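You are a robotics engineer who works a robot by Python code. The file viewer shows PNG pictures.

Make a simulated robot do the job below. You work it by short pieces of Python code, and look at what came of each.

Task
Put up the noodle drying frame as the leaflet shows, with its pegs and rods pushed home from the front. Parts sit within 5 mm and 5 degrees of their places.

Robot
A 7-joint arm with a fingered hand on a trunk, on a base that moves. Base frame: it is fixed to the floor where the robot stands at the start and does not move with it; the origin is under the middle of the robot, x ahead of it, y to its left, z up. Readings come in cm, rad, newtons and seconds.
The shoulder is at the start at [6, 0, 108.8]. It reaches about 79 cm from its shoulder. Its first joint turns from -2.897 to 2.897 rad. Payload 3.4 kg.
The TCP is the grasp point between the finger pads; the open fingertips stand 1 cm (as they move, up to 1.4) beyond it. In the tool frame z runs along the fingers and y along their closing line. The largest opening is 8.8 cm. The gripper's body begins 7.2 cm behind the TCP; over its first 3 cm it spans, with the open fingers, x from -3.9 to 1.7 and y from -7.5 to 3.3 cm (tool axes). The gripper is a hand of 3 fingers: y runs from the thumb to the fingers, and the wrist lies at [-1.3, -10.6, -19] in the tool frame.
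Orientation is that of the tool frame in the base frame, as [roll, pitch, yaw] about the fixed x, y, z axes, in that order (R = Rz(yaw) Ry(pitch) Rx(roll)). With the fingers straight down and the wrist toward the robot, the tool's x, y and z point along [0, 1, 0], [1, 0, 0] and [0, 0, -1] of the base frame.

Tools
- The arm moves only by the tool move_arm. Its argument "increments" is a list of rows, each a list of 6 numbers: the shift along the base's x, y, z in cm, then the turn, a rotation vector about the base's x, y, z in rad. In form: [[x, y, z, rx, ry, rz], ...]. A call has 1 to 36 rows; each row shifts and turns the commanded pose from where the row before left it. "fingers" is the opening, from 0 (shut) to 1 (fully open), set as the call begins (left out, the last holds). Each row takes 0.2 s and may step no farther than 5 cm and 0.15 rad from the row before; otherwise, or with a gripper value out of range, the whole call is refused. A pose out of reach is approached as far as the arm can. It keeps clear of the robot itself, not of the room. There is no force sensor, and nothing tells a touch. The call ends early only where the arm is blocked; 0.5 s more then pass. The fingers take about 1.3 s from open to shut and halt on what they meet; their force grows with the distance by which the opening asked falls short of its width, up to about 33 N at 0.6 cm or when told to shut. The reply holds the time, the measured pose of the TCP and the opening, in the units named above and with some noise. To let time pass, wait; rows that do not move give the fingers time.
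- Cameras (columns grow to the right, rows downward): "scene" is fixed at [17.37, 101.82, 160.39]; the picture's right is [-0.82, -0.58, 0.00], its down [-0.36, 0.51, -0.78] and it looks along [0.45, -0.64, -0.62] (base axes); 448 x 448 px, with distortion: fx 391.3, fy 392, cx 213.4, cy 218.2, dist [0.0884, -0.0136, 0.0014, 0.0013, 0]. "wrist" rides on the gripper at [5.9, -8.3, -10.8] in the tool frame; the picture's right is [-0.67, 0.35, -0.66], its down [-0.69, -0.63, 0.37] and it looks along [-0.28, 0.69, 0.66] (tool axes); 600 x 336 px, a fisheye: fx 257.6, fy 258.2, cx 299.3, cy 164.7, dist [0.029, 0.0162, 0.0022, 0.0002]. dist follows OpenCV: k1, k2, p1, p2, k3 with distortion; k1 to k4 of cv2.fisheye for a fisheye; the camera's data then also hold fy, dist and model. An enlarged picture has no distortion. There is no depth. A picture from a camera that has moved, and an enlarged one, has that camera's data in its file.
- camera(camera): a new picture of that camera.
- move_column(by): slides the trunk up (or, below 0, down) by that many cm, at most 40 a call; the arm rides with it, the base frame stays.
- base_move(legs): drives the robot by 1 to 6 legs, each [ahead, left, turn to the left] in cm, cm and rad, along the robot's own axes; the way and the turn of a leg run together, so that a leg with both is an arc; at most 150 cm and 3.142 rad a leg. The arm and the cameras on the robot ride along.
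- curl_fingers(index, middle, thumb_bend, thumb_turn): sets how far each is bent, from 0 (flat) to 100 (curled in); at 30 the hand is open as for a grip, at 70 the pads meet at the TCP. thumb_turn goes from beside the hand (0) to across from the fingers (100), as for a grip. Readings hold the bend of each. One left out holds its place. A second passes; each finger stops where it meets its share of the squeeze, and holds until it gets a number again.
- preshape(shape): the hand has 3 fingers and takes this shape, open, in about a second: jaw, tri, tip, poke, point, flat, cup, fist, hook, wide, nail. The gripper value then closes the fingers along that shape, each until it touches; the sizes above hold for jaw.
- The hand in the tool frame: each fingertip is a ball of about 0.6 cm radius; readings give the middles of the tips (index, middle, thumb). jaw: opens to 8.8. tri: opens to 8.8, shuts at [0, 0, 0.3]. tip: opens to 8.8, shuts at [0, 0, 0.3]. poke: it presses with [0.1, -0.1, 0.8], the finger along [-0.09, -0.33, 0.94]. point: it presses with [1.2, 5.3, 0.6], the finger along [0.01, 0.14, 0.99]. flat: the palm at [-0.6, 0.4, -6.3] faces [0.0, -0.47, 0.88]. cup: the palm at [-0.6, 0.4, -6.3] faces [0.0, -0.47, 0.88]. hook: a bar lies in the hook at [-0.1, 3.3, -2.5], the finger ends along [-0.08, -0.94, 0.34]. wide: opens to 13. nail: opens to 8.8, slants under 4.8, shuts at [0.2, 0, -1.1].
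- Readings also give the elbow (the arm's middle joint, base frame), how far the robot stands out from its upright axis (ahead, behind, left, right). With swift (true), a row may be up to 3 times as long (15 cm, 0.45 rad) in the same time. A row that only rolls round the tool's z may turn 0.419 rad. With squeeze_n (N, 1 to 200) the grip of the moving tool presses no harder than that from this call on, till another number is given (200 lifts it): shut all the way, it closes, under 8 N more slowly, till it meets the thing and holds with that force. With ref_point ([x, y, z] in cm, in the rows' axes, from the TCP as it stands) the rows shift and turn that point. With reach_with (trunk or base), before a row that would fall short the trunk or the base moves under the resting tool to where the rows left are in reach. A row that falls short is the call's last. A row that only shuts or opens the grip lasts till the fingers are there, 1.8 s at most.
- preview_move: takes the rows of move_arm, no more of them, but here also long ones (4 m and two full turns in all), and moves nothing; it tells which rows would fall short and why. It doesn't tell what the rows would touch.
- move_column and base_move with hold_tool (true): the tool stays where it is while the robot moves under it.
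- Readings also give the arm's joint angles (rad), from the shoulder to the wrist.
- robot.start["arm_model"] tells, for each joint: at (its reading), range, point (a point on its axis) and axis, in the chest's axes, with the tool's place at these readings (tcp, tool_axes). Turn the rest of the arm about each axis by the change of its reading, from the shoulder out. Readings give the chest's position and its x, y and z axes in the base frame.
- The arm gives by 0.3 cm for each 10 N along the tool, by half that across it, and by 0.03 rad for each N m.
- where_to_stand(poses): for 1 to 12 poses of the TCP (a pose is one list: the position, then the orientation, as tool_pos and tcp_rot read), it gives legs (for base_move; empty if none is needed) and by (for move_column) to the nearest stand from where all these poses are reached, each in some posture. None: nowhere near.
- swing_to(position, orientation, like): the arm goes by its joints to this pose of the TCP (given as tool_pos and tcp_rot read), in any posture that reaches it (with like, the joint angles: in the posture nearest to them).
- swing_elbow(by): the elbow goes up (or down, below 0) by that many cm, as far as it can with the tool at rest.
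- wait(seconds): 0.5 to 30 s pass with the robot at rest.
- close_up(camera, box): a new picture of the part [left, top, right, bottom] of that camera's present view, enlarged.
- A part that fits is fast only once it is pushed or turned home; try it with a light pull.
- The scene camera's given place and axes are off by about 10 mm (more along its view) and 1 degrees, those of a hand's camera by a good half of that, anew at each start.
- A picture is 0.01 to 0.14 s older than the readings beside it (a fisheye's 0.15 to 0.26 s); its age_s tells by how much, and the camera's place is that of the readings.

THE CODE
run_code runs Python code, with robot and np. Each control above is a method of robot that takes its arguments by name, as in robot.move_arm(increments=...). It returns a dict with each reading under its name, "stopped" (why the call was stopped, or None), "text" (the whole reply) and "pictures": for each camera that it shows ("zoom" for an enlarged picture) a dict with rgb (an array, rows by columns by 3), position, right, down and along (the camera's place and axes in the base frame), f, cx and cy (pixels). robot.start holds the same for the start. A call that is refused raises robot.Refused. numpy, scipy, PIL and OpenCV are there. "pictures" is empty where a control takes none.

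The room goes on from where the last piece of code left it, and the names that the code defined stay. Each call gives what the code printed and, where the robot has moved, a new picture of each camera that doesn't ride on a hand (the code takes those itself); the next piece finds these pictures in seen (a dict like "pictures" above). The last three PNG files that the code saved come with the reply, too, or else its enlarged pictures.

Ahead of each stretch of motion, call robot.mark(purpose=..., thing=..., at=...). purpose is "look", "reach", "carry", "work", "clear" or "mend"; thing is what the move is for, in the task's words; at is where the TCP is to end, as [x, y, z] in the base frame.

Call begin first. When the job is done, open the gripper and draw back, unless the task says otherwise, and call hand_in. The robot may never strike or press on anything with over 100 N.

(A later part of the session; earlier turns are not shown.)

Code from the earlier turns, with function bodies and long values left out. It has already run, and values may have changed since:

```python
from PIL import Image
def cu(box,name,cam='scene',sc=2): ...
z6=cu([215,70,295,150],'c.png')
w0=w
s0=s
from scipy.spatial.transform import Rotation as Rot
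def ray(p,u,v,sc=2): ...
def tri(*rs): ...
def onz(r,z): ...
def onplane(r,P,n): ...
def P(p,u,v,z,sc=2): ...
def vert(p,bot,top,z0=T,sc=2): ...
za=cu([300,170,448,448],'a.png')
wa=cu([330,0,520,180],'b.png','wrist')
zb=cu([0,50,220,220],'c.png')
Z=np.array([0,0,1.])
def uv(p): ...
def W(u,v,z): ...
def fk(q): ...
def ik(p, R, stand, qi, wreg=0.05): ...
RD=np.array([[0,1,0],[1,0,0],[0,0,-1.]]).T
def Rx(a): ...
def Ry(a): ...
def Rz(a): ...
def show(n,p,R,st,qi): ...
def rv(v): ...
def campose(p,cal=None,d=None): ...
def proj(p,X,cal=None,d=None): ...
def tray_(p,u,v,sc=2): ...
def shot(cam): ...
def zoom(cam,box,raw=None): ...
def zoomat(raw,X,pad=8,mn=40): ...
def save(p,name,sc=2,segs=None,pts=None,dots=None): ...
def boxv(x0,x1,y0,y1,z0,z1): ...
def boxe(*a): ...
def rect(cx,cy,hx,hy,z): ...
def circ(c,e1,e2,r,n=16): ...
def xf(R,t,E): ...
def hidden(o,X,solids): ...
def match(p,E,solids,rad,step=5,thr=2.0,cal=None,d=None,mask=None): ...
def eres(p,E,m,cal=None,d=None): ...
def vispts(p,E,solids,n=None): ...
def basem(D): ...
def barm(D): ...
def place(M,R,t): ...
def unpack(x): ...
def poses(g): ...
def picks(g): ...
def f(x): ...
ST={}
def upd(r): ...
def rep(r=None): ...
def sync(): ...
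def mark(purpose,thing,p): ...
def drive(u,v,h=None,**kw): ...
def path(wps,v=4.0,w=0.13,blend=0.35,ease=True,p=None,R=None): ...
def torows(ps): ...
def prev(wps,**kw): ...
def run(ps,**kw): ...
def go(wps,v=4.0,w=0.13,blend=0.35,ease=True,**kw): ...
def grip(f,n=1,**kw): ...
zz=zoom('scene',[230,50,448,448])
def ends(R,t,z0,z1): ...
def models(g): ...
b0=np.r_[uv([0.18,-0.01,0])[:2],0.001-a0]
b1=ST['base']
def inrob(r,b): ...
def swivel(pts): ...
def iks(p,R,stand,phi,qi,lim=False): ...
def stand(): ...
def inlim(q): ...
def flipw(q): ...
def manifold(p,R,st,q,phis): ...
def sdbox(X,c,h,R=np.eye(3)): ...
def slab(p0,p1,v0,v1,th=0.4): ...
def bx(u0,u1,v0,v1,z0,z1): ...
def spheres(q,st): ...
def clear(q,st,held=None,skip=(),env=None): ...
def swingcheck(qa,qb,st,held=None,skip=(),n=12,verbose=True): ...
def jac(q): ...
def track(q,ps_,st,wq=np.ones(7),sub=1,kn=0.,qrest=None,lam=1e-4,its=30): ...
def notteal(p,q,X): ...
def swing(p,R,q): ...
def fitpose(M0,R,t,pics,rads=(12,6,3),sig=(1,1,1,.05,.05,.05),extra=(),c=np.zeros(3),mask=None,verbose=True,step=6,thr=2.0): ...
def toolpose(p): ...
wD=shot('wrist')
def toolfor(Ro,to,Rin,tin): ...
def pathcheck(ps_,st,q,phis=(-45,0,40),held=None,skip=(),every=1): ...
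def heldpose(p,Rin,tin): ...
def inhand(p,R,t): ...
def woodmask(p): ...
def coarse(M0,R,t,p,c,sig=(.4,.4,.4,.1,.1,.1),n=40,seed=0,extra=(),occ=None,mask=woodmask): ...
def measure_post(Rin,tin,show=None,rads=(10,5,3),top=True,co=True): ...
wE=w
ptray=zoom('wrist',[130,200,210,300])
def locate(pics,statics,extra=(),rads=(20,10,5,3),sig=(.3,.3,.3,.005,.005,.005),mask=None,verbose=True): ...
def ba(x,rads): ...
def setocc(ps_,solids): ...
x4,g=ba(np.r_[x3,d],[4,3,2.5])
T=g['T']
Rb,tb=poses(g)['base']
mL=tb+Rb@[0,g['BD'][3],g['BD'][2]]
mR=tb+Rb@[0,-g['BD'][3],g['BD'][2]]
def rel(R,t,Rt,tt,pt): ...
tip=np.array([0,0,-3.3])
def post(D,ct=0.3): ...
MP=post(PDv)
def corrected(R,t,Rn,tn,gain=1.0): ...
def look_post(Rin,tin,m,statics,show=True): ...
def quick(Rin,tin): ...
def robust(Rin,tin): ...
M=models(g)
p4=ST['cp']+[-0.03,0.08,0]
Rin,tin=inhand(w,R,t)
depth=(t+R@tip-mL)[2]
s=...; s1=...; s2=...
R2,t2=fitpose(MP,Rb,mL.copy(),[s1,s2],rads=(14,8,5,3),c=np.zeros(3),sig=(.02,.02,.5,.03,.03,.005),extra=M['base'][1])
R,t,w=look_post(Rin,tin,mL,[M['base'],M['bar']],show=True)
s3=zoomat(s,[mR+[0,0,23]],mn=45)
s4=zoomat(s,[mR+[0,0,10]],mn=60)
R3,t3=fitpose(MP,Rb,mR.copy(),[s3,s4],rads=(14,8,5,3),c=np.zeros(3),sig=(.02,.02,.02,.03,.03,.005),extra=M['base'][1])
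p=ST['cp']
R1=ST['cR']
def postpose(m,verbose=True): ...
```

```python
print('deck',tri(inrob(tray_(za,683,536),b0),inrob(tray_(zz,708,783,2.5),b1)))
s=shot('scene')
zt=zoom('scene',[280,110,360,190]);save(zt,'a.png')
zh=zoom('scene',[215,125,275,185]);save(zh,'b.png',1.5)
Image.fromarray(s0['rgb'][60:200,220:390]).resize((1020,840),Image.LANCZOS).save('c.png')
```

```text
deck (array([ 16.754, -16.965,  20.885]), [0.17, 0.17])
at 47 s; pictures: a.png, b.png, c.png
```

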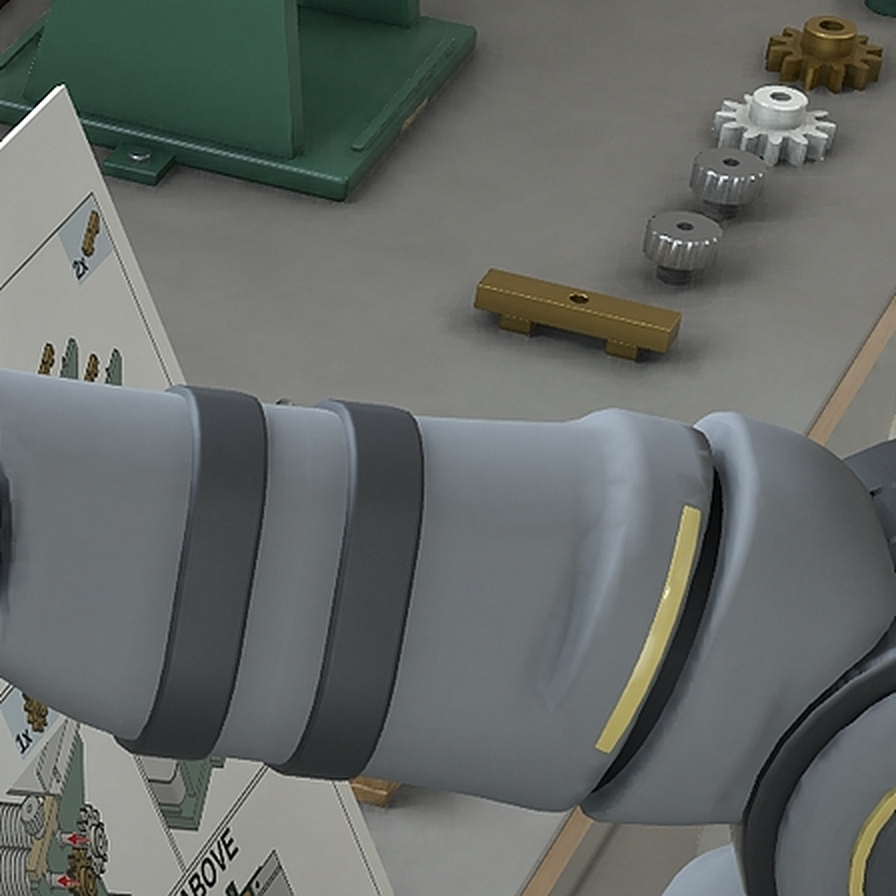

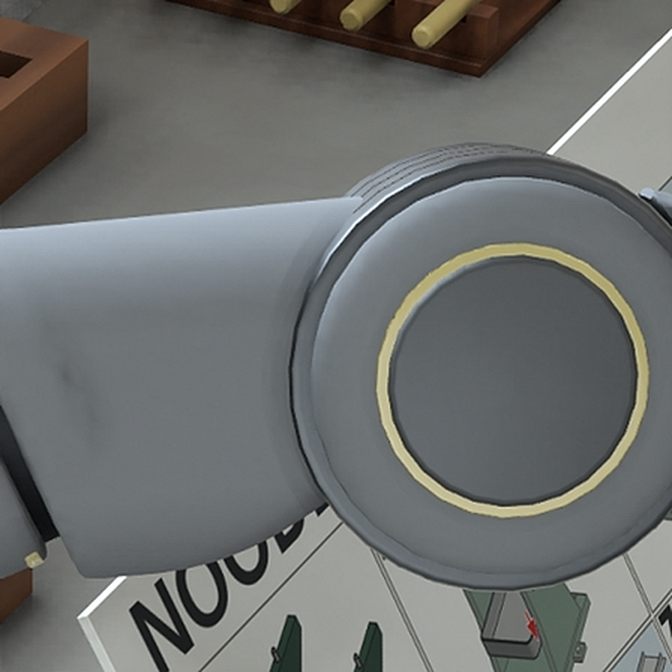

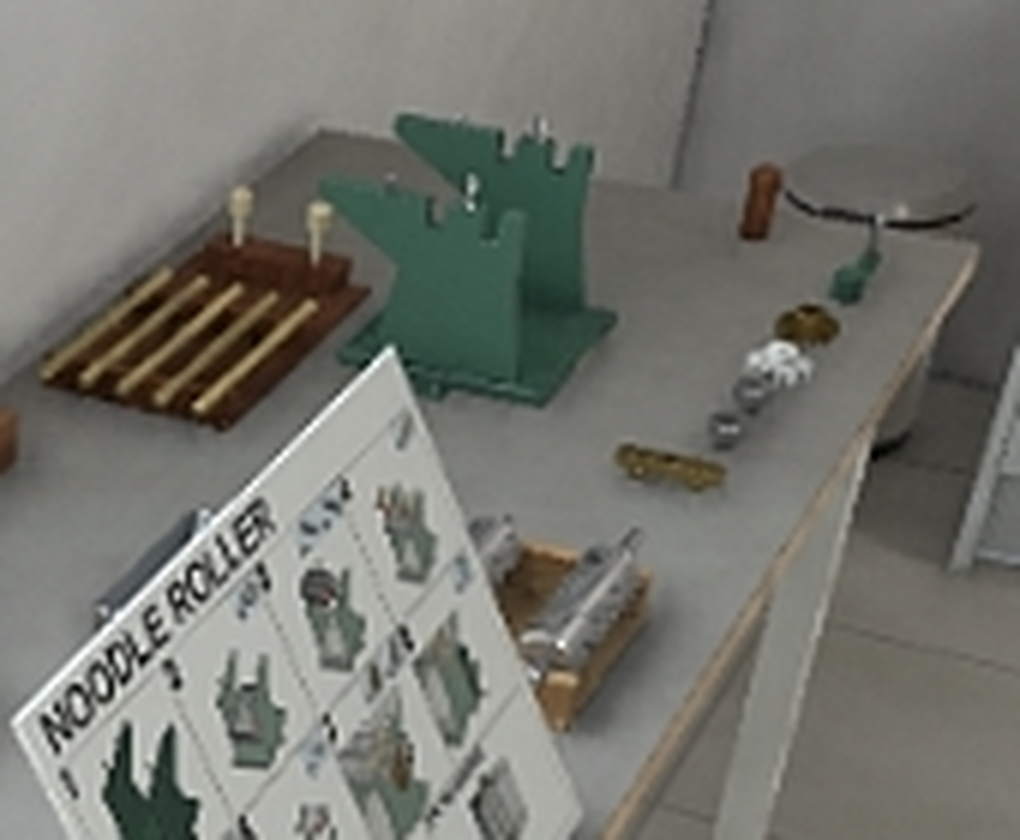

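```python
def c2s(x,y): return (220+(x+.5)/6-.5,60+(y+.5)/6-.5)
def r0(x,y): return tray_(s0,*c2s(x,y),1)
def vertT(rb,rt,z0=None):
    B=onz(rb,T if z0 is None else z0);X,e=tri(rt,(B,Z));return B.round(1),round(X[2],1)
print('rollertray',vertT(r0(560,728),r0(566,688)),onz(r0(645,610),T))
for z in (82,83,84,85): print(z,onz(r0(550,632),z),onz(r0(615,550),z))
print('green',onz(tray_(zt,345,197),T),onz(tray_(zt,477,45),T),vertT(r0(517,378),r0(522,212),T+1))
gp=onz(r0(517,378),T+1);print('green horn',onplane(r0(322,185),gp,np.array([0,1.,0])),onplane(r0(471,175),gp,np.array([0,1.,0])))
gp2=onz(r0(583,312),T+1);print(gp2,onplane(r0(397,118),gp2,np.array([0,1.,0])))
print('hopper',tri(tray_(wE,219,536),r0(205,513)),tri(tray_(wE,122,440),r0(103,606)))
rods_s=[(143,577),(211,594),(282,611),(352,629),(425,645)];rods_w=[(633,120),(565,203),(487,294),(405,392),(313,502)]
for a,b in zip(rods_s,rods_w): print('rod',*tri(tray_(z6,*a),tray_(ptray,*b,1.5)))
for a,b in zip([(370,394),(434,408),(500,423),(569,438),(637,454)],[(662,350),(607,422),(550,499),(489,582),(424,669)]): print('rod end',*tri(tray_(z6,*a),tray_(ptray,*b,1.5)))
for a,b in zip([(505,247),(650,276),(499,343),(643,373)],[(719,520),(609,689),(634,478),(515,641)]): print('peg',*tri(tray_(z6,*a),tray_(ptray,*b,1.5)))
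print('sill',tri(tray_(zb,43,666),tray_(wa,122,76)),'table back',onz(tray_(s0,380,590,3),T),onz(tray_(s0,820,245,3),T),onz(tray_(z6,655,131),T),onz(tray_(z6,20,622),T),'leaf',onz(tray_(s0,952,590,3),T),onz(tray_(s0,803,815,3),T))
X=tri(tray_(zb,43,666),tray_(wa,122,76))[0];print(onz(tray_(zb,857,184),X[2]),onz(tray_(zb,20,652),X[2]),onz(tray_(zb,838,182),X[2]))
lt=tri(tray_(s0,667,541,3),tray_(w0,821,170,2))[0];print(lt,onz(tray_(s0,855,353,3),lt[2]))
```

```text
rollertray (array([ 55. , -26.5,  78. ]), np.float64(80.9)) [ 54.62  -42.728  78.009]
82 [ 57.641 -30.55   82.   ] [ 57.232 -42.376  82.   ]
83 [ 57.247 -28.899  83.   ] [ 56.843 -40.574  83.   ]
84 [ 56.852 -27.248  84.   ] [ 56.454 -38.772  84.   ]
85 [ 56.458 -25.597  85.   ] [ 56.064 -36.969  85.   ]
green [ 69.999 -68.252  78.009] [ 69.673 -85.034  78.009] (array([ 73., -70.,  79.]), np.float64(91.8))
green horn [ 90.345 -69.96   90.95 ] [ 78.84  -69.96   93.689]
[ 72.35  -83.72   79.009] [ 89.764 -83.72   91.675]
hopper (array([ 84.632, -38.062,  79.817]), [0.02, 0.02]) (array([ 84.864, -21.791,  79.964]), [0.83, 0.83])
rod [103.772 -50.902  80.542] [0.01, 0.01]
rod [100.578 -50.728  80.611] [0.01, 0.01]
rod [ 97.427 -50.882  80.514] [0.0, 0.0]
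rod [ 94.249 -50.764  80.53 ] [0.02, 0.02]
rod [ 91.046 -50.824  80.527] [0.01, 0.01]
rod end [103.575 -72.077  80.487] [0.03, 0.03]
rod end [100.375 -71.956  80.492] [0.03, 0.03]
rod end [ 97.152 -71.806  80.521] [0.03, 0.03]
rod end [ 93.933 -71.874  80.495] [0.01, 0.01]
rod end [ 90.751 -71.837  80.464] [0.01, 0.01]
peg [100.596 -79.355  85.115] [0.05, 0.05]
peg [ 93.54  -78.989  85.247] [0.05, 0.05]
peg [100.27  -78.422  81.195] [0.07, 0.07]
peg [ 93.439 -78.768  81.019] [0.05, 0.05]
sill (array([109.132,  53.082, 105.231]), [0.14, 0.14]) table back [110.147  14.78   78.009] [ 107.56  -113.803   78.009] [ 107.24  -114.151   78.009] [108.756 -49.476  78.009] leaf [ 50.653 -17.758  78.009] [51.673 24.082 78.009]
[107.617 -42.4   105.231] [111.417  52.927 105.231] [109.566 -42.018 105.231]
[ 66.419  24.212 104.387] [ 65.879 -17.847 104.387]
at 47 s; pictures: none, as the robot has not moved
```

```python
RF=Rz(g['base'][2])
def fbox(u0,u1,v0,v1,z0,z1,vref=0):
    c=np.array([(u0+u1)/2,(v0+v1)/2-vref,(z0+z1)/2]);c2=RF@np.array([0,c[1],0])+[c[0],vref,c[2]]
    return (c2,[(u1-u0)/2,(v1-v0)/2,(z1-z0)/2],RF)
def slabr(p0,p1,v0,v1,th=0.4):
    c,h,R=slab(p0,p1,v0,v1,th);return (c,h,RF@R)
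ENV=dict(table=fbox(49.3,109.5,-114,75,T-3,T),wall=fbox(110.2,130,-200,200,0,250),sill=fbox(108.2,115,-42.5,53.5,102.5,105.4),
 rleaf=slabr((51.2,T),(66.3,104.4),-17.9,24.3),rback=bx(62,71,-18,24,T,T+9),fleaf=slabr((88.5,T),(103.2,104.4),32,75),base=bx(87.4,95.5,-11.5,26.6,T,T+4),
 postR=bx(mR[0]-1.65,mR[0]+1.65,mR[1]-1.65,mR[1]+1.65,82,108.3),postL=bx(mL[0]-1.65,mL[0]+1.65,mL[1]-1.65,mL[1]+1.65,82,108.3),
 bar=bx(101.4,106.2,-41.7,-4.7,T,T+4),hopper=bx(74,86,-39,-21,T,T+4),rollers=bx(54,67,-44,-25,T,T+6.5),
 g1=bx(72.8,85,-71.2,-69.6,T,92),g1h=bx(84,90.6,-71.2,-69.6,86.5,91.8),g1p=bx(78.3,79.4,-71,-69.6,90,94),g2=bx(72.3,85,-85,-83.3,T,92),g2h=bx(84,90.2,-85,-83.3,86.5,91.9),g2p=bx(77.8,79,-85,-83.3,90,94))
def best(p,R,st,phis=(-40,-20,0,20,40),skip=(),held=None,q=None,name=''):
    out=[];q=np.array([0,0.8,0,1.4,0,0.5,0.]) if q is None else q
    for ph in phis:
        a=np.arctan2(p[1]-st[1],p[0]-st[0]-6);qi=q.copy();qi[0]=-a-np.radians(ph)*0.9;qi[2]=-np.radians(ph)*1.2
        qq,e,pts=iks(p,R,st,np.radians(ph),qi)
        if qq[5]<0: qq=flipw(qq)
        c=clear(qq,st,held,skip)[0];out.append('%d:%s%s %s %s/%s'%(ph,'UNREACH ' if e>.05 else '','' if inlim(qq) else 'LIM',qq[4:].round(1),c[0],c[1]+'-'+c[2]))
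    print(name,'d=%.0f'%np.linalg.norm(pts[5]-pts[1]),' | '.join(out))
Rbar,tbar=poses(g)['bar'];ctr=(mL+mR)/2
for st in [np.array([43,-41,np.radians(-0.9),111.2]),np.array([38,-40,np.radians(-0.9),111.2])]:
    print(st)
    for beta in (15,):
        Rg=RF@Rx(beta)@Ry(-8)@RD
        best(tbar+[0,0,2.5],Rg,st,skip=('bar','table'),name='barpick',phis=(-30,0,30))
        best(ctr+[0,0,20+7.5+2.5],Rg,st,name='barpre',phis=(-30,0,30))
        best(ctr+[0,0,20+2.5],Rg,st,name='barplace',phis=(-30,0,30))
    Rg=RF@Rx(-15)@RD
    for u in (91,103.7): best(np.array([u,-62.5,80.6]),Rg,st,skip=('table',),name='rodpick',phis=(-30,0,30))
    for v in (-2.5,17.5): best(np.array([79,v,104]),Rz(90)@Rg,st,name='rodins',phis=(-30,0,30))
    for u in (93.5,100.4): best(np.array([u,-79,84.8]),RF@RD,st,name='pegpick',phis=(-30,0,30))
```

```text
[ 43.    -41.     -0.016 111.2  ]
barpick d=46 -30: [-2.5  0.4  2.4] 1.5/wall-finger | 0:LIM [-3.   0.3 -2.9] 1.5/wall-finger | 30: [ 2.6  0.3 -1.7] 1.5/wall-finger
barpre d=55 -30: [-1.2  1.1  1.5] 12.1/postR-finger | 0: [-0.7  0.9  1.3] 12.1/postR-finger | 30: [-0.   0.9  1.1] 12.1/postR-finger
barplace d=53 -30: [-1.3  1.   1.7] 8.1/postR-hand | 0: [-0.8  0.8  1.5] 8.1/postR-hand | 30: [-0.1  0.7  1.2] 8.1/postR-hand
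rodpick d=38 -30: [-2.6  0.4  1.7] 5.0/g1-hand | 0: [2.8 0.3 2.9] 5.0/g1-hand | 30: [ 2.4  0.5 -2.5] 5.0/g1-hand
rodpick d=49 -30: [-1.7  0.3  0.8] 0.6/wall-finger | 0: [ 0.7  0.  -1.2] 0.6/wall-finger | 30: [ 1.7  0.3 -1.7] 0.6/wall-finger
rodins d=40 -30: [-0.6  0.5 -0.4] 7.6/rleaf-cam | 0: [ 0.6  0.5 -1.3] 7.6/rleaf-cam | 30: [ 1.3  0.8 -1.7] 7.6/rleaf-cam
rodins d=56 -30: [-0.5  0.8 -0.4] 7.5/rleaf-cam | 0: [ 0.1  0.8 -0.6] 7.5/rleaf-cam | 30: [ 0.8  0.8 -0.8] 7.5/rleaf-cam
pegpick d=52 -30: [ 0.   0.5 -1.1] 1.2/g2h-hand | 0: [ 0.9  0.6 -1.5] 1.2/g2h-hand | 30: [ 1.4  0.9 -1.6] 1.2/g2h-hand
pegpick d=57 -30: [-0.   0.7 -0.9] 2.6/g1h-cam | 0: [ 0.6  0.8 -1.1] 2.6/g1h-cam | 30: [ 1.2  0.9 -1.2] 2.6/g1h-cam
[ 38.    -40.     -0.016 111.2  ]
barpick d=50 -30: [-2.2  0.3  2.1] 1.5/wall-finger | 0:LIM [-3.1  0.1 -2.8] 1.5/wall-finger | 30: [ 2.2  0.3 -1.4] 1.5/wall-finger
barpre d=57 -30: [-1.1  1.1  1.3] 12.0/rleaf-elbow | 0: [-0.6  1.   1.2] 12.1/postR-finger | 30: [0. 1. 1.] 12.1/postR-finger
barplace d=55 -30: [-1.3  0.9  1.5] 8.1/postR-hand | 0: [-0.7  0.8  1.4] 8.1/postR-hand | 30: [0.  0.7 1.1] 8.1/postR-hand
rodpick d=42 -30: [-2.3  0.3  1.4] 5.0/g1-hand | 0:LIM [2.7 0.2 3. ] 5.0/g1-hand | 30: [ 2.2  0.4 -2.3] 5.0/g1-hand
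rodpick d=54 -30: [-1.1  0.3  0.2] 0.6/wall-finger | 0: [ 0.   0.2 -0.5] 0.6/wall-finger | 30: [ 1.2  0.3 -1.1] 0.6/wall-finger
rodins d=43 -30: [-0.4  0.5 -0.7] 7.6/rleaf-cam | 0: [ 0.6  0.5 -1.4] 7.6/rleaf-cam | 30: [ 1.3  0.8 -1.7] 7.6/rleaf-cam
rodins d=58 -30:UNREACH  [-0.5  1.  -0.6] 7.0/rleaf-elbow | 0:UNREACH  [ 0.   1.  -0.7] 7.0/rleaf-elbow | 30:UNREACH  [ 0.5  1.  -0.7] 7.0/rleaf-elbow
pegpick d=56 -30: [-0.   0.7 -1. ] 1.2/g2h-hand | 0: [ 0.7  0.8 -1.2] 1.2/g2h-hand | 30: [ 1.3  0.9 -1.3] 1.2/g2h-hand
pegpick d=58 -30:UNREACH  [-0.1  0.8 -0.9] 1.6/g1h-cam | 0:UNREACH  [ 0.4  0.8 -0.9] 1.6/g1h-cam | 30:UNREACH  [ 0.9  0.8 -1. ] 1.6/g1h-cam
at 47 s; pictures: none, as the robot has not moved
```

```python
RGbar=RF@Rx(15)@Ry(-8)@RD
p=ST['cp']+[0,0,0.4]
wps=[(p+[-0.3,4.5,4],ST['cR']),([84,28,108],Rx(-35)@RD),([80,27,112],RGbar)]
pp=path(wps,v=4.5,w=0.13,p=p)
pathcheck(pp,stand(),ST['q'],phis=(-45,-20,10),every=1)
```

```text
0 [92. 25. 97.]  |-45 q567 [-2.   1.6  0.5] (0.4, 'postL', 'tip') |-20 q567 [-1.6  1.5  0.5] (0.4, 'postL', 'tip') |10 q567 [-1.1  1.4  0.5] (0.4, 'postL', 'tip')
1 [91. 27. 99.]  |-45 q567 [-2.   1.6  0.4] (2.0, 'postL', 'tip') |-20 q567 [-1.6  1.5  0.4] (2.0, 'postL', 'tip') |10 q567 [-1.1  1.4  0.4] (2.0, 'postL', 'tip')
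2 [ 90.  28. 101.]  |-45 q567 [-1.9  1.6  0.6] (2.0, 'postL', 'tip') |-20 q567 [-1.5  1.5  0.6] (2.0, 'postL', 'tip') |10 q567 [-1.   1.3  0.5] (2.0, 'postL', 'tip')
3 [ 88.  28. 103.]  |-45 q567 [-1.8  1.6  0.7] (2.1, 'postL', 'tip') |-20 q567 [-1.4  1.5  0.7] (2.1, 'postL', 'tip') |10 q567 [-0.9  1.2  0.6] (2.1, 'postL', 'tip')
4 [ 86.  28. 105.]  |-45 q567 [-1.7  1.6  0.8] (2.2, 'postL', 'tip') |-20 q567 [-1.3  1.4  0.8] (2.2, 'postL', 'tip') |10 q567 [-0.8  1.2  0.6] (2.2, 'postL', 'tip')
5 [ 85.  28. 107.]  |-45 q567 [-1.6  1.6  0.8] (2.9, 'postL', 'tip') |-20 q567 [-1.3  1.3  0.8] (2.9, 'postL', 'tip') |10 q567 [-0.8  1.1  0.6] (2.9, 'postL', 'tip')
6 [ 84.  28. 108.]  |-45 q567 [-1.6  1.5  0.9] (3.6, 'postL', 'tip') |-20 q567 [-1.2  1.3  0.9] (3.6, 'postL', 'tip') |10 q567 [-0.7  1.   0.7] (3.6, 'postL', 'tip')
7 [ 83.  28. 109.]  |-45 q567 [-1.5  1.4  1. ] (4.2, 'postL', 'tip') |-20 q567 [-1.1  1.2  0.9] (4.2, 'postL', 'tip') |10 q567 [-0.6  0.9  0.7] (4.2, 'postL', 'tip')
8 [ 82.  28. 110.]  |-45 q567 [-1.4  1.3  1. ] (4.7, 'postL', 'tip') |-20 q567 [-1.1  1.1  0.9] (4.7, 'postL', 'tip') |10 q567 [-0.5  0.8  0.7] (4.7, 'postL', 'tip')
9 [ 82.  27. 110.]  |-45 q567 [-1.4  1.2  1.1] (5.3, 'postL', 'tip') |-20 q567 [-1.  1.  1.] (5.3, 'postL', 'tip') |10 q567 [-0.4  0.7  0.6] (5.3, 'postL', 'tip')
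10 [ 81.  27. 111.]  |-45 q567 [-1.4  1.1  1.2] (5.9, 'postL', 'tip') |-20 q567 [-1.   0.8  1. ] (5.9, 'postL', 'tip') |10 q567 [-0.3  0.6  0.6] (5.9, 'postL', 'tip')
11 [ 81.  27. 111.]  |-45 q567 [-1.3  1.   1.2] (6.5, 'postL', 'tip') |-20 q567 [-0.9  0.7  1. ] (6.5, 'postL', 'tip') |10 q567 [-0.1  0.5  0.5] (6.5, 'postL', 'tip')
12 [ 80.  27. 112.]  |-45 q567 [-1.3  0.9  1.2] (7.2, 'postL', 'tip') |-20 q567 [-0.8  0.6  1. ] (7.2, 'postL', 'tip') |10 q567 [0.2 0.5 0.3] (7.2, 'postL', 'tip')
13 [ 80.  27. 112.]  |-45 q567 [-1.3  0.8  1.3] (7.4, 'postL', 'tip') |-20 q567 [-0.8  0.6  1. ] (7.4, 'postL', 'tip') |10 q567 [0.3 0.5 0.2] (7.4, 'postL', 'tip')
at 47 s; pictures: none, as the robot has not moved
```

```python
mark('clear','post',[80,28,112])
r=run([(p,ST['cR'])]*3,fingers=0.72)
if r['grip_width']<5.8: r=grip(0.72)
go([(p+[-0.3,5.5,4],ST['cR']),([84,29,108],Rx(-35)@RD),([80,28,112],RGbar)],v=4.5,w=0.13)
print(ST['r']['trunk travel left (down, up)'])
wF=shot('wrist');save(wF,'a.png',1.5)
PL=postpose(mL);PR=postpose(mR)
```

```text
t=48.4 stop=None tcp=[91.95 22.97 95.05] w=6.16 q=[-0.38  1.29  0.46  0.74 -1.73  1.48  0.61] elbow=[ 58.  22. 113.] base=[28.399 11.25  -0.013] chestz=108.5 err=[-0.14  0.   -0.02] rot=[-0.23 -0.14  0.1 ]
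t=51.9 stop=None tcp=[ 79.83  27.81 112.07] w=6.44 q=[ 1.17  0.15  1.6   1.87 -0.51  0.5   0.83] elbow=[ 39.   9. 134.] base=[28.399 11.25  -0.013] chestz=108.2 err=[-0.17 -0.19  0.07] rot=[-0.17 -0.38 -0.05]
[-55.6, 3.4]
fit n [166, 233] med 0.24 shift [-0.02 -0.01 -0.07] rot [0.52 0.2  0.18] sd [0.02 0.02 0.08]
  tip offset [-0.02 -0.01 -0.07] rot [0.52 0.2  0.18]
fit n [157, 193] med 0.30 shift [-0.01 -0.01  0.01] rot [-0.07 -0.3   0.09] sd [0.02 0.02 0.1 ]
  tip offset [-0.01 -0.01  0.01] rot [-0.07 -0.3   0.09]
at 52 s; pictures: scene, a.png
```

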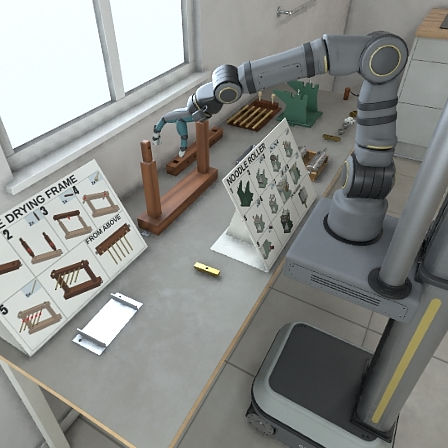

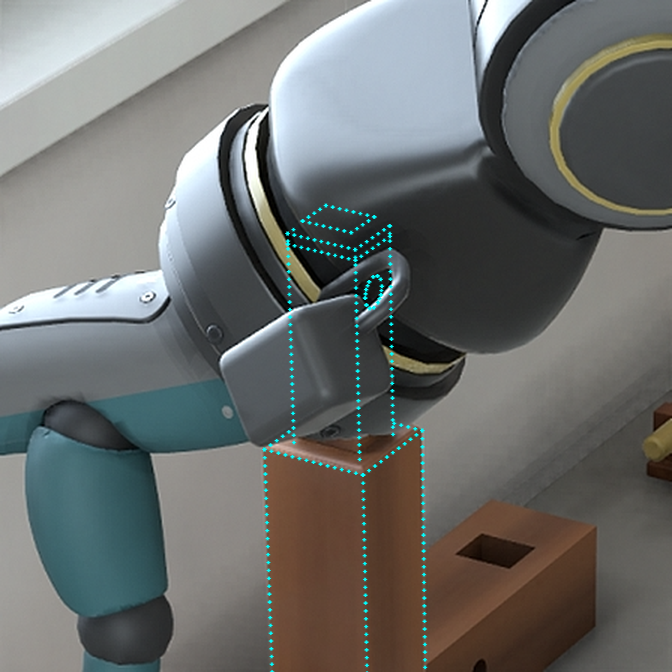

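```python
save(wF,'b.png',2)
wF1=zoomat(wF,[mL+[0,0,23]],mn=110);wF2=zoomat(wF,[mL+[0,0,2]],mn=110)
GBar=tbar+Rbar@np.array([0.15,0,2.55])
mark('reach','top bar',GBar)
upd(robot.move_column(by=3.0));sync();rep()
b=ST['base'];Rr=Rot.from_euler('z',-b[2]).as_matrix()[:2,:2]
d1=Rr@(np.array([32,-41])-b[:2]);d2=Rr@np.array([11,-0.15])
r=upd(robot.base_move(legs=[[float(d1[0]),float(d1[1]),0.0],[float(d2[0]),float(d2[1]),0.0]]));sync();rep();print(r['text'])
wG=shot('wrist');save(wG,'a.png',2)
```

```text
t=53.0 stop=None tcp=[ 79.85  27.63 115.01] w=6.44 q=[ 1.18  0.15  1.61  1.87 -0.52  0.5   0.84] elbow=[ 39.   9. 137.] base=[28.399 11.25  -0.013] chestz=111.2 err=[0. 0. 0.] rot=[0. 0. 0.]
t=57.2 stop=None tcp=[ 95.11 -24.44 115.09] w=6.44 q=[ 1.18  0.15  1.61  1.87 -0.52  0.5   0.84] elbow=[ 54. -44. 137.] base=[ 43.964 -41.615   0.013] chestz=111.1 err=[0. 0. 0.] rot=[0. 0. 0.]
time_s: 57.2
tool_pos: [97.01, -15.21, 115.09]
tcp_rot: [2.996, -0.257, 1.668]
grip_width: 6.44
shape: jaw
bend: [41.0, 42.0, 41.0, 99.0]
fingertips: [[0.55, 3.8, 0.46], [-0.87, 3.71, 0.28], [-0.02, -3.85, 0.22]]
joint angles: [1.175, 0.154, 1.606, 1.866, -0.52, 0.504, 0.838]
elbow: [58.36, -38.66, 137.2]
trunk travel left (down, up): [-58.5, 0.5]
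robot x, y, heading: [47.75, -37.21, 0.109]
stands out: [57.0, 26.5, 26.5, 26.5]
chest position: [47.71, -37.45, 111.14]
chest axes: [[0.9947, 0.1031, 0.0001], [-0.1031, 0.9947, -0.0007], [-0.0002, 0.0007, 1.0]]
at 57 s; pictures: scene, b.png, a.png
```

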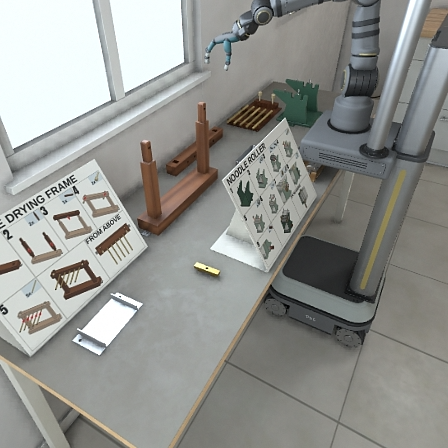

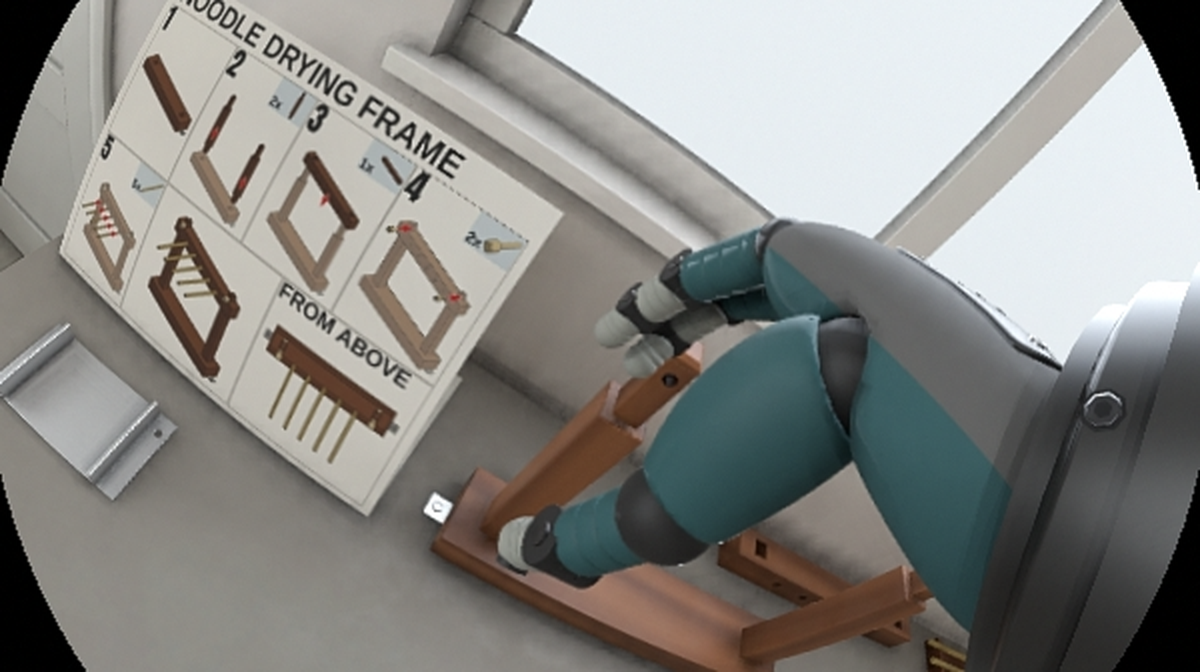

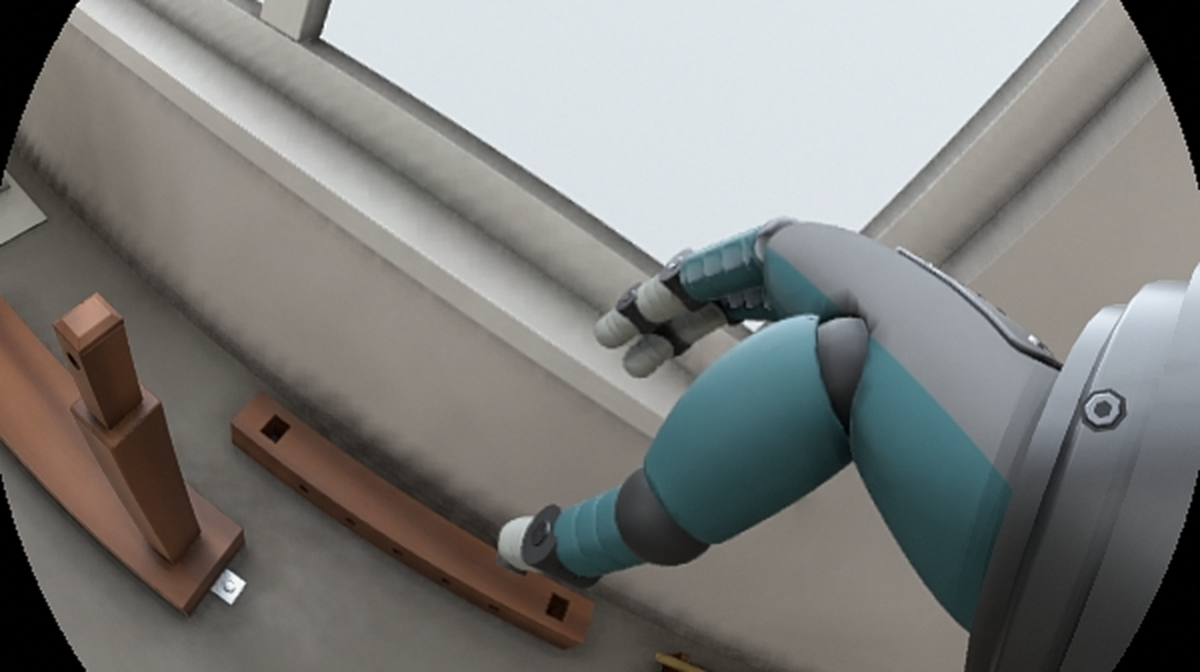

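```python
M=models(g)
a=zoomat(wG,xf(Rbar,tbar,boxv(-2.2,2.2,0,18.6,0,4)));b=zoomat(wG,xf(Rbar,tbar,boxv(-2.2,2.2,-18.6,0,0,4)));c=zoomat(wG,[mR+[0,0,0]],mn=70);c2=zoomat(wG,[mR+[0,0,23]],mn=80)
MpR=place(MP,Rb,mR);MpL=place(MP,Rb,mL)
d=locate([a,b,c],[M['base'],M['bar']],extra=MpR[1],mask=notteal,sig=(.5,.5,.3,.005,.005,.01))
for p in (wG,a,b,c,c2): p['d']=d
save(a,'a.png',1.5,pts=vispts(a,*M['bar']));save(c2,'b.png',1.2,pts=vispts(c2,*MpR))
PR=fitpose(MP,Rb,mR.copy(),[c,c2],c=np.zeros(3),sig=(.02,.02,.02,.03,.03,.01),extra=M['base'][1],mask=notteal)
s=shot('scene');zs=zoom('scene',[285,100,385,200]);save(zs,'c.png')
```

```text
locate n [386, 342, 265] med 0.15 [-0.29 -0.14  0.04] [ 0.17 -0.22  0.11]
fit n [214, 451] med 0.81 shift [-0.09  0.03  0.01] rot [ 0.13  0.05 -0.66] sd [0.01 0.01 0.02]
at 57 s; pictures: a.png, b.png, c.png
```

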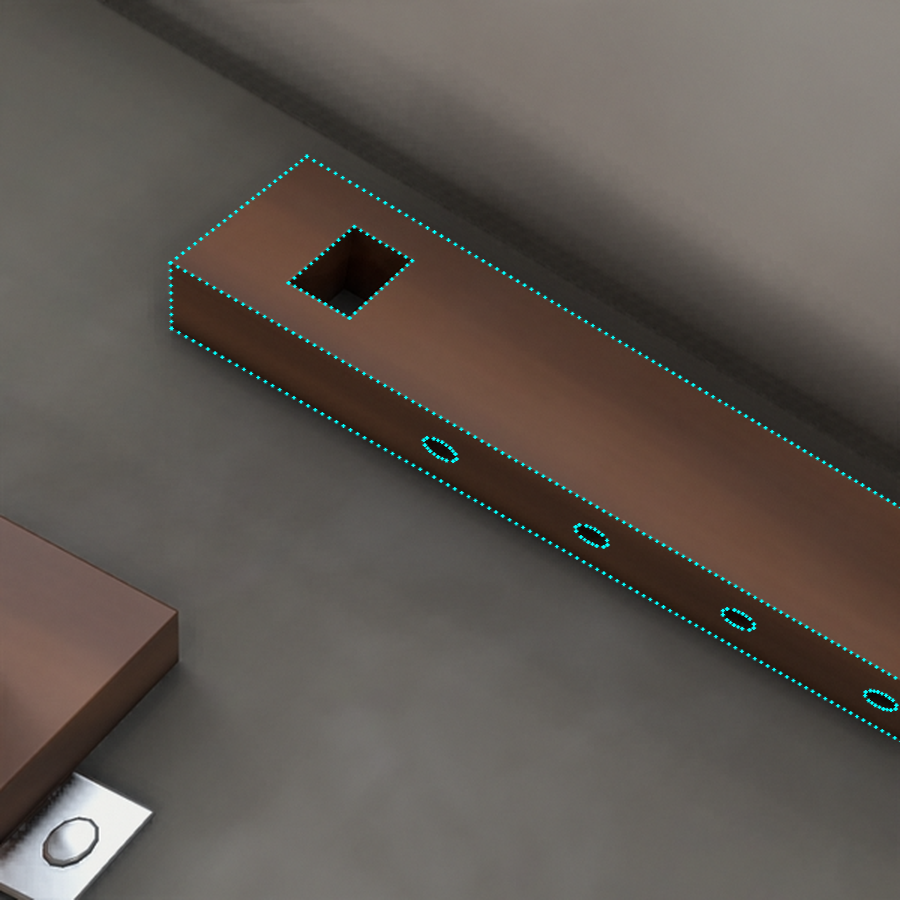

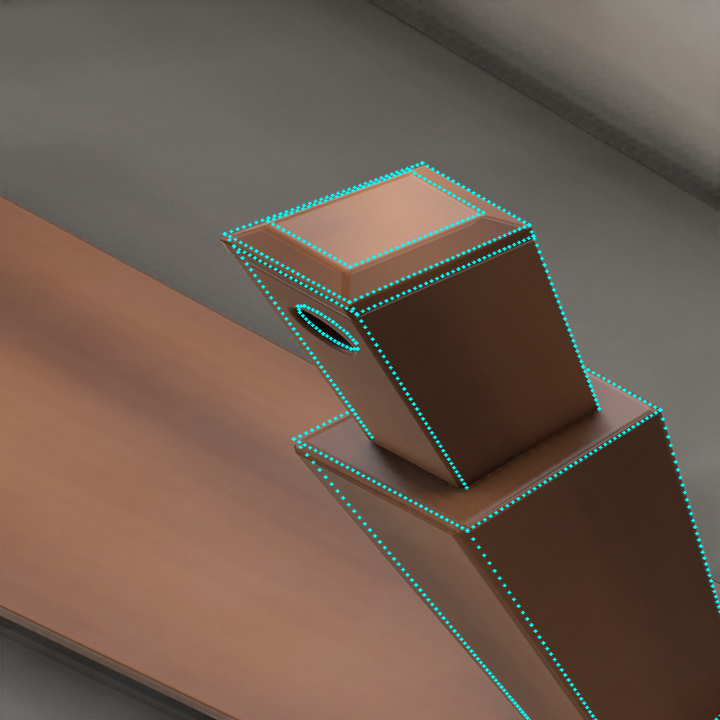

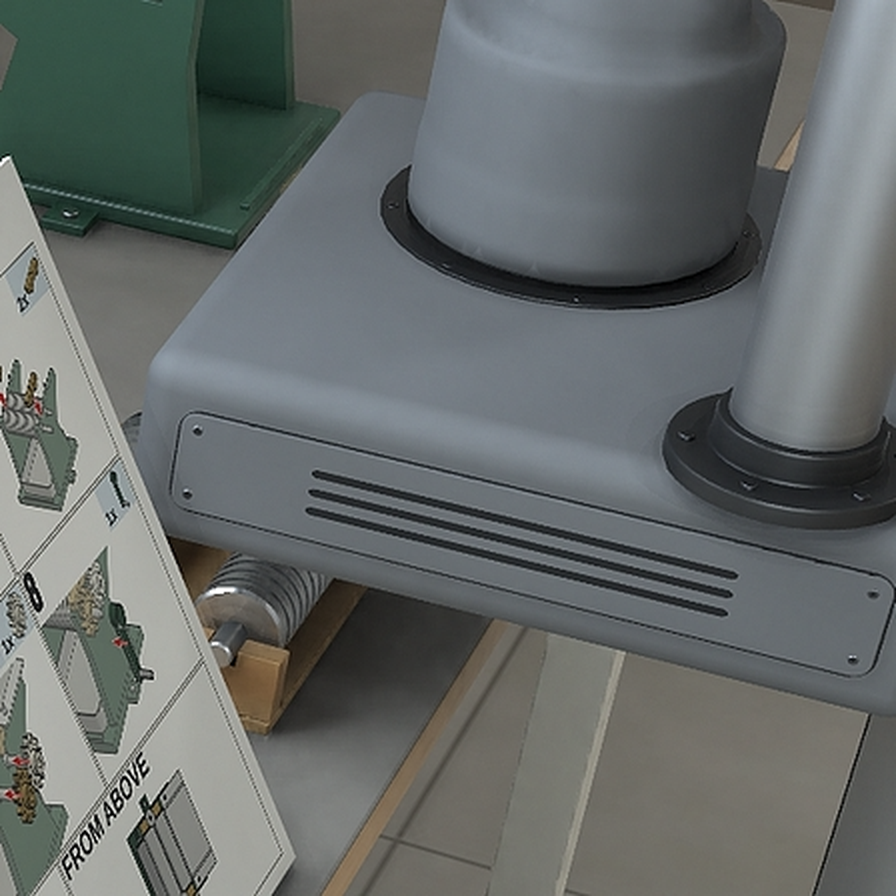

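```python
print('shelf bottom',onplane(tray_(zs,400,605),np.array([0,-23.2,0]),np.array([0,1.,0])),onplane(tray_(zs,170,535),np.array([0,-23.2,0]),np.array([0,1.,0])))
B=onz(tray_(zs,270,735),T);print(B,onplane(tray_(zs,245,590),B+[0,-2.5,0],np.array([0,1.,0])))
print('table edge',onz(tray_(a,300,128,1.5),T),onz(tray_(a,700,372,1.5),T),'band',onz(tray_(a,300,104,1.5),T))
st=stand()
GBar=tbar+Rbar@np.array([0.2,0,2.55])-[-0.29,-0.14,0]*np.array(0.5)
wps=[([97.5,-23.5,101],RGbar),(GBar+[-1,0,7],RGbar),(GBar+[0,0,4],RGbar)]
pp=path(wps,v=4.5);pathcheck(pp,st,np.array([0.2,0.6,0.5,1.6,-1.5,0.5,1.4]),phis=(-45,-20,10),skip=('bar',))
prev(wps+[(GBar,RGbar)],v=4.5)
```

```text
shelf bottom [ 49.736 -23.2    87.142] [ 59.073 -23.2    87.606]
[ 54.363 -25.94   78.009] [ 57.009 -28.44   82.854]
table edge [108.907  -2.355  78.009] [108.482 -17.63   78.009] band [109.612  -1.714  78.009]
0 [ 95. -24. 113.]  |-45 q567 [-1.4  0.8  1.3] (9.7, 'wall', 'finger') |-20 q567 [-0.9  0.5  1.1] (9.7, 'wall', 'finger') |10 q567 [0.2 0.4 0.3] (9.7, 'wall', 'finger')
1 [ 96. -24. 109.]  |-45 q567 [-1.5  0.8  1.5] (8.6, 'sill', 'tip') |-20 q567 [-1.1  0.5  1.3] (8.6, 'sill', 'tip') |10 q567 [0.3 0.3 0.2] (8.6, 'sill', 'tip')
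2 [ 97. -24. 105.]  |-45 q567 [-1.6  0.7  1.6] (6.6, 'sill', 'finger') |-20 q567 [-1.3  0.4  1.5] (6.6, 'sill', 'finger') |10 q567 [0.4 0.2 0.1] (6.6, 'sill', 'finger')
3 [ 98. -24. 101.]  |-45 q567 [-1.8  0.7  1.7] (5.4, 'sill', 'finger') |-20 q567 [-1.6  0.4  1.8] (5.4, 'sill', 'finger') |10 q567 [ 0.9  0.1 -0.3] (5.4, 'sill', 'finger')
4 [ 99. -23.  97.]  |-45 q567 [-1.9  0.7  1.8] (4.8, 'sill', 'finger') |-20 q567 [-1.8  0.3  2. ] (4.8, 'sill', 'finger') |10 q567 [ 2.3  0.1 -1.7] (4.8, 'sill', 'finger')
5 [101. -23.  93.]  |-45 q567 [-2.1  0.6  1.9] (4.6, 'wall', 'finger') |-20 q567 [-2.1  0.3  2.2] (4.6, 'wall', 'finger') |10 q567 [ 2.7  0.1 -2.2] (4.6, 'wall', 'finger')
6 [102. -23.  90.]  |-45 q567 [-2.2  0.6  2. ] (3.0, 'wall', 'finger') |-20 q567 [-2.2  0.3  2.4] (3.0, 'wall', 'finger') |10 q567 [ 2.9  0.2 -2.3] (3.0, 'wall', 'finger')
7 [104. -23.  86.]  |-45 q567 [-2.3  0.6  2. ] (1.6, 'wall', 'finger') |-20 q567 [-2.4  0.3  2.5] (1.6, 'wall', 'finger') |10 q567 [ 3.   0.2 -2.4] (1.6, 'wall', 'finger')
8 [104. -23.  85.]  |-45 q567 [-2.3  0.6  2.1] (1.1, 'wall', 'finger') |-20 q567 [-2.4  0.3  2.6] (1.1, 'wall', 'finger') |10 q567 [ 3.   0.2 -2.4] (1.1, 'wall', 'finger')
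every row is in reach
fingertips at the last pose, as now bent (base frame): [[109.7, -12.3, 80.7], [109.7, -13.7, 80.5], [102.1, -13.1, 79.7]]
at 57 s; pictures: scene
```

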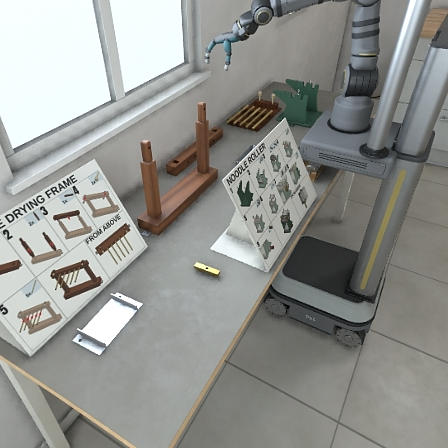

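```python
def toolray(p,u,v,sc=2):
    o,dd=tray_(p,u,v,sc);tp,Rt=toolpose(p);return Rt.T@(o-tp),Rt.T@dd
fz=zoom('wrist',[280,100,410,200]);fz['d']=d;save(fz,'a.png',1.5)
for n,q in dict(PIP=(673,265),DIP=(628,300),tip=(608,332)).items():
    print(n,[onplane(toolray(wG,*q),np.array([x,0,0]),np.array([1.,0,0])).round(1) for x in (0.55,1.4,1.8)])
for n,q in dict(PIP=(657,292),DIP=(603,338)).items():
    print(n,[onplane(toolray(wD,*q),np.array([x,0,0]),np.array([1.,0,0])).round(1) for x in (0.55,1.4,1.8)])
s=shot('scene');p=zoomat(s,[ST['p']+[0,0,3]],mn=50);tp,Rt=toolpose(wG)
save(p,'b.png',pts=[tp+Rt@np.array(q) for q in ST['r']['fingertips']]+[tp+Rt@np.array([1.2,y,z]) for y in (4,5,6) for z in (0,-2,-4,-6)])
```

```text
PIP [array([ 0.5,  6.3, -1.5]), array([ 1.4,  3.9, -2.9]), array([ 1.8,  2.8, -3.6])]
DIP [array([0.5, 5.5, 0.5]), array([ 1.4,  3.3, -1.3]), array([ 1.8,  2.2, -2.2])]
tip [array([0.5, 3.8, 0.7]), array([ 1.4,  1.9, -1.1]), array([ 1.8,  1. , -2. ])]
PIP [array([ 0.5,  4.8, -1.2]), array([ 1.4,  2.7, -2.7]), array([ 1.8,  1.7, -3.4])]
DIP [array([0.5, 3.6, 0.8]), array([ 1.4,  1.7, -1. ]), array([ 1.8,  0.8, -1.9])]
at 57 s; pictures: a.png, b.png
```

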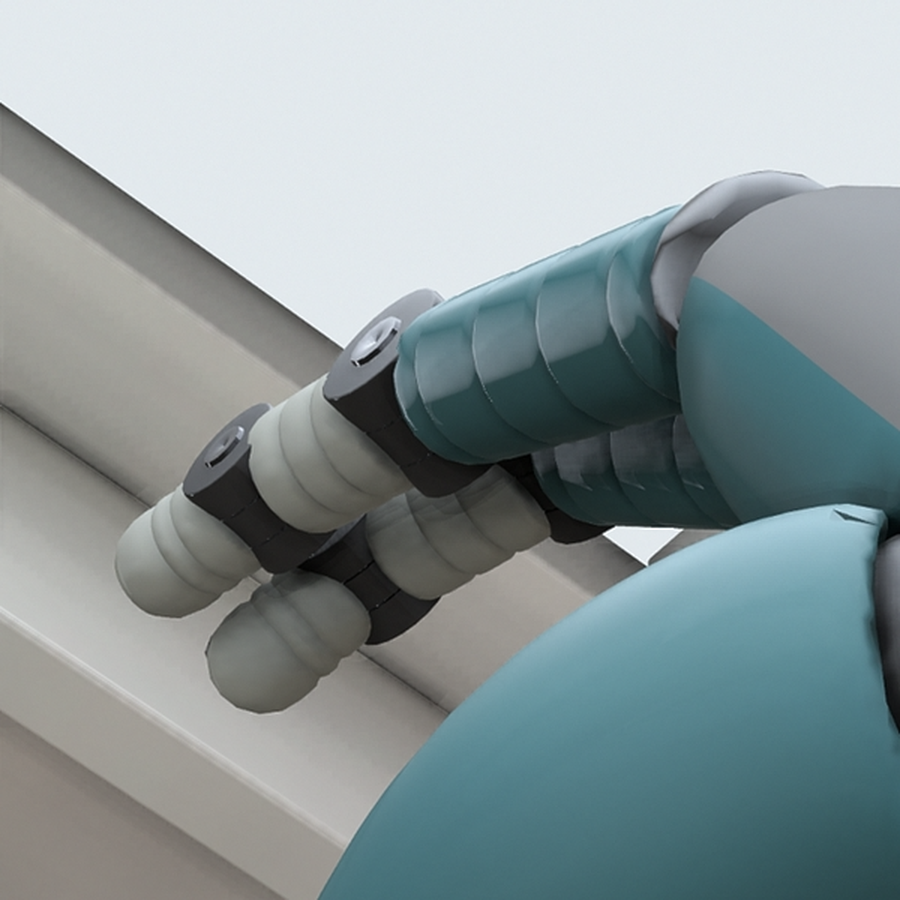

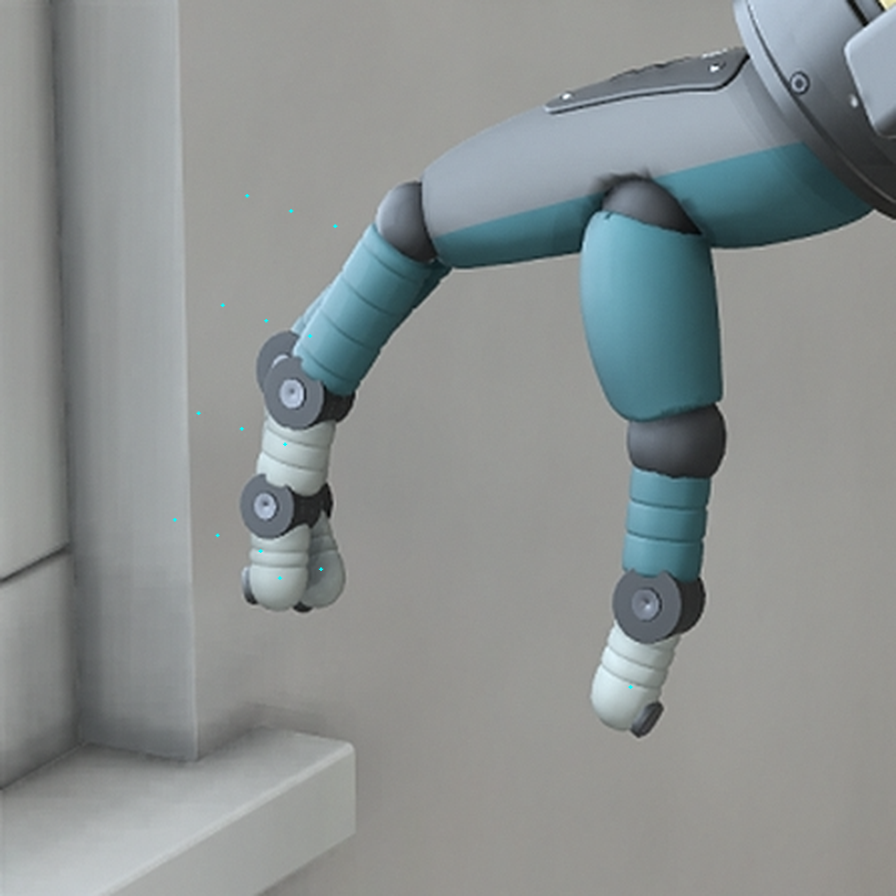

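```python
GBar=tbar+Rbar@np.array([0.05,0,2.6])+[0.15,0.05,0]
mark('reach','top bar',GBar)
go([([97.5,-23.5,101],RGbar),(GBar+[-1,0,7],RGbar),(GBar+[0,0,3.5],RGbar)],v=4.5,fingers=0.7)
print(np.degrees(swivel(fk(ST['q'])[2])),clear(ST['q'],stand())[:3],ST['r']['fingertips'])
MB=barm(g['RD'])
w=shot('wrist')
def barzooms(w,R,t): return [zoomat(w,xf(R,t,boxv(-2.2,2.2,11,18.6,0,4))),zoomat(w,xf(R,t,boxv(-2.2,2.2,3,11,0,4))),zoomat(w,xf(R,t,boxv(-2.2,2.2,-18.6,-8,0,4)))]
pics=barzooms(w,Rbar,tbar)
d=locate(pics,[M['bar']],mask=notteal)
for p in pics+[w]: p['d']=d
tp,Rt=toolpose(w);print('true tcp rel bar',Rbar.T@(tp-tbar),'cmd',Rbar.T@(ST['cp']-tbar))
save(w,'a.png',pts=vispts(w,*M['bar']))
```

```text
t=59.5 stop=None tcp=[104.07 -23.22  84.13] w=6.25 q=[ 0.2   1.06  0.64  1.63 -2.35  0.43  2.29] elbow=[ 74. -45. 122.] base=[ 43.954 -41.614   0.013] chestz=111.1 err=[ 0.09 -0.09  0.02] rot=[ 0.24 -0.06  0.1 ]
-32.38062418600518 [(0.8, 'bar', 'tip'), (1.1, 'wall', 'finger'), (4.8, 'table', 'tip')] [[0.48, 3.55, 0.4], [-0.87, 3.71, 0.28], [0.02, -3.74, 0.29]]
locate n [273, 295, 386] med 0.09 [-0.12  0.14  0.07] [-0.12  0.01  0.11]
true tcp rel bar [0.146 0.006 6.155] cmd [0.199 0.052 6.1  ]
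at 60 s; pictures: scene, a.png
```

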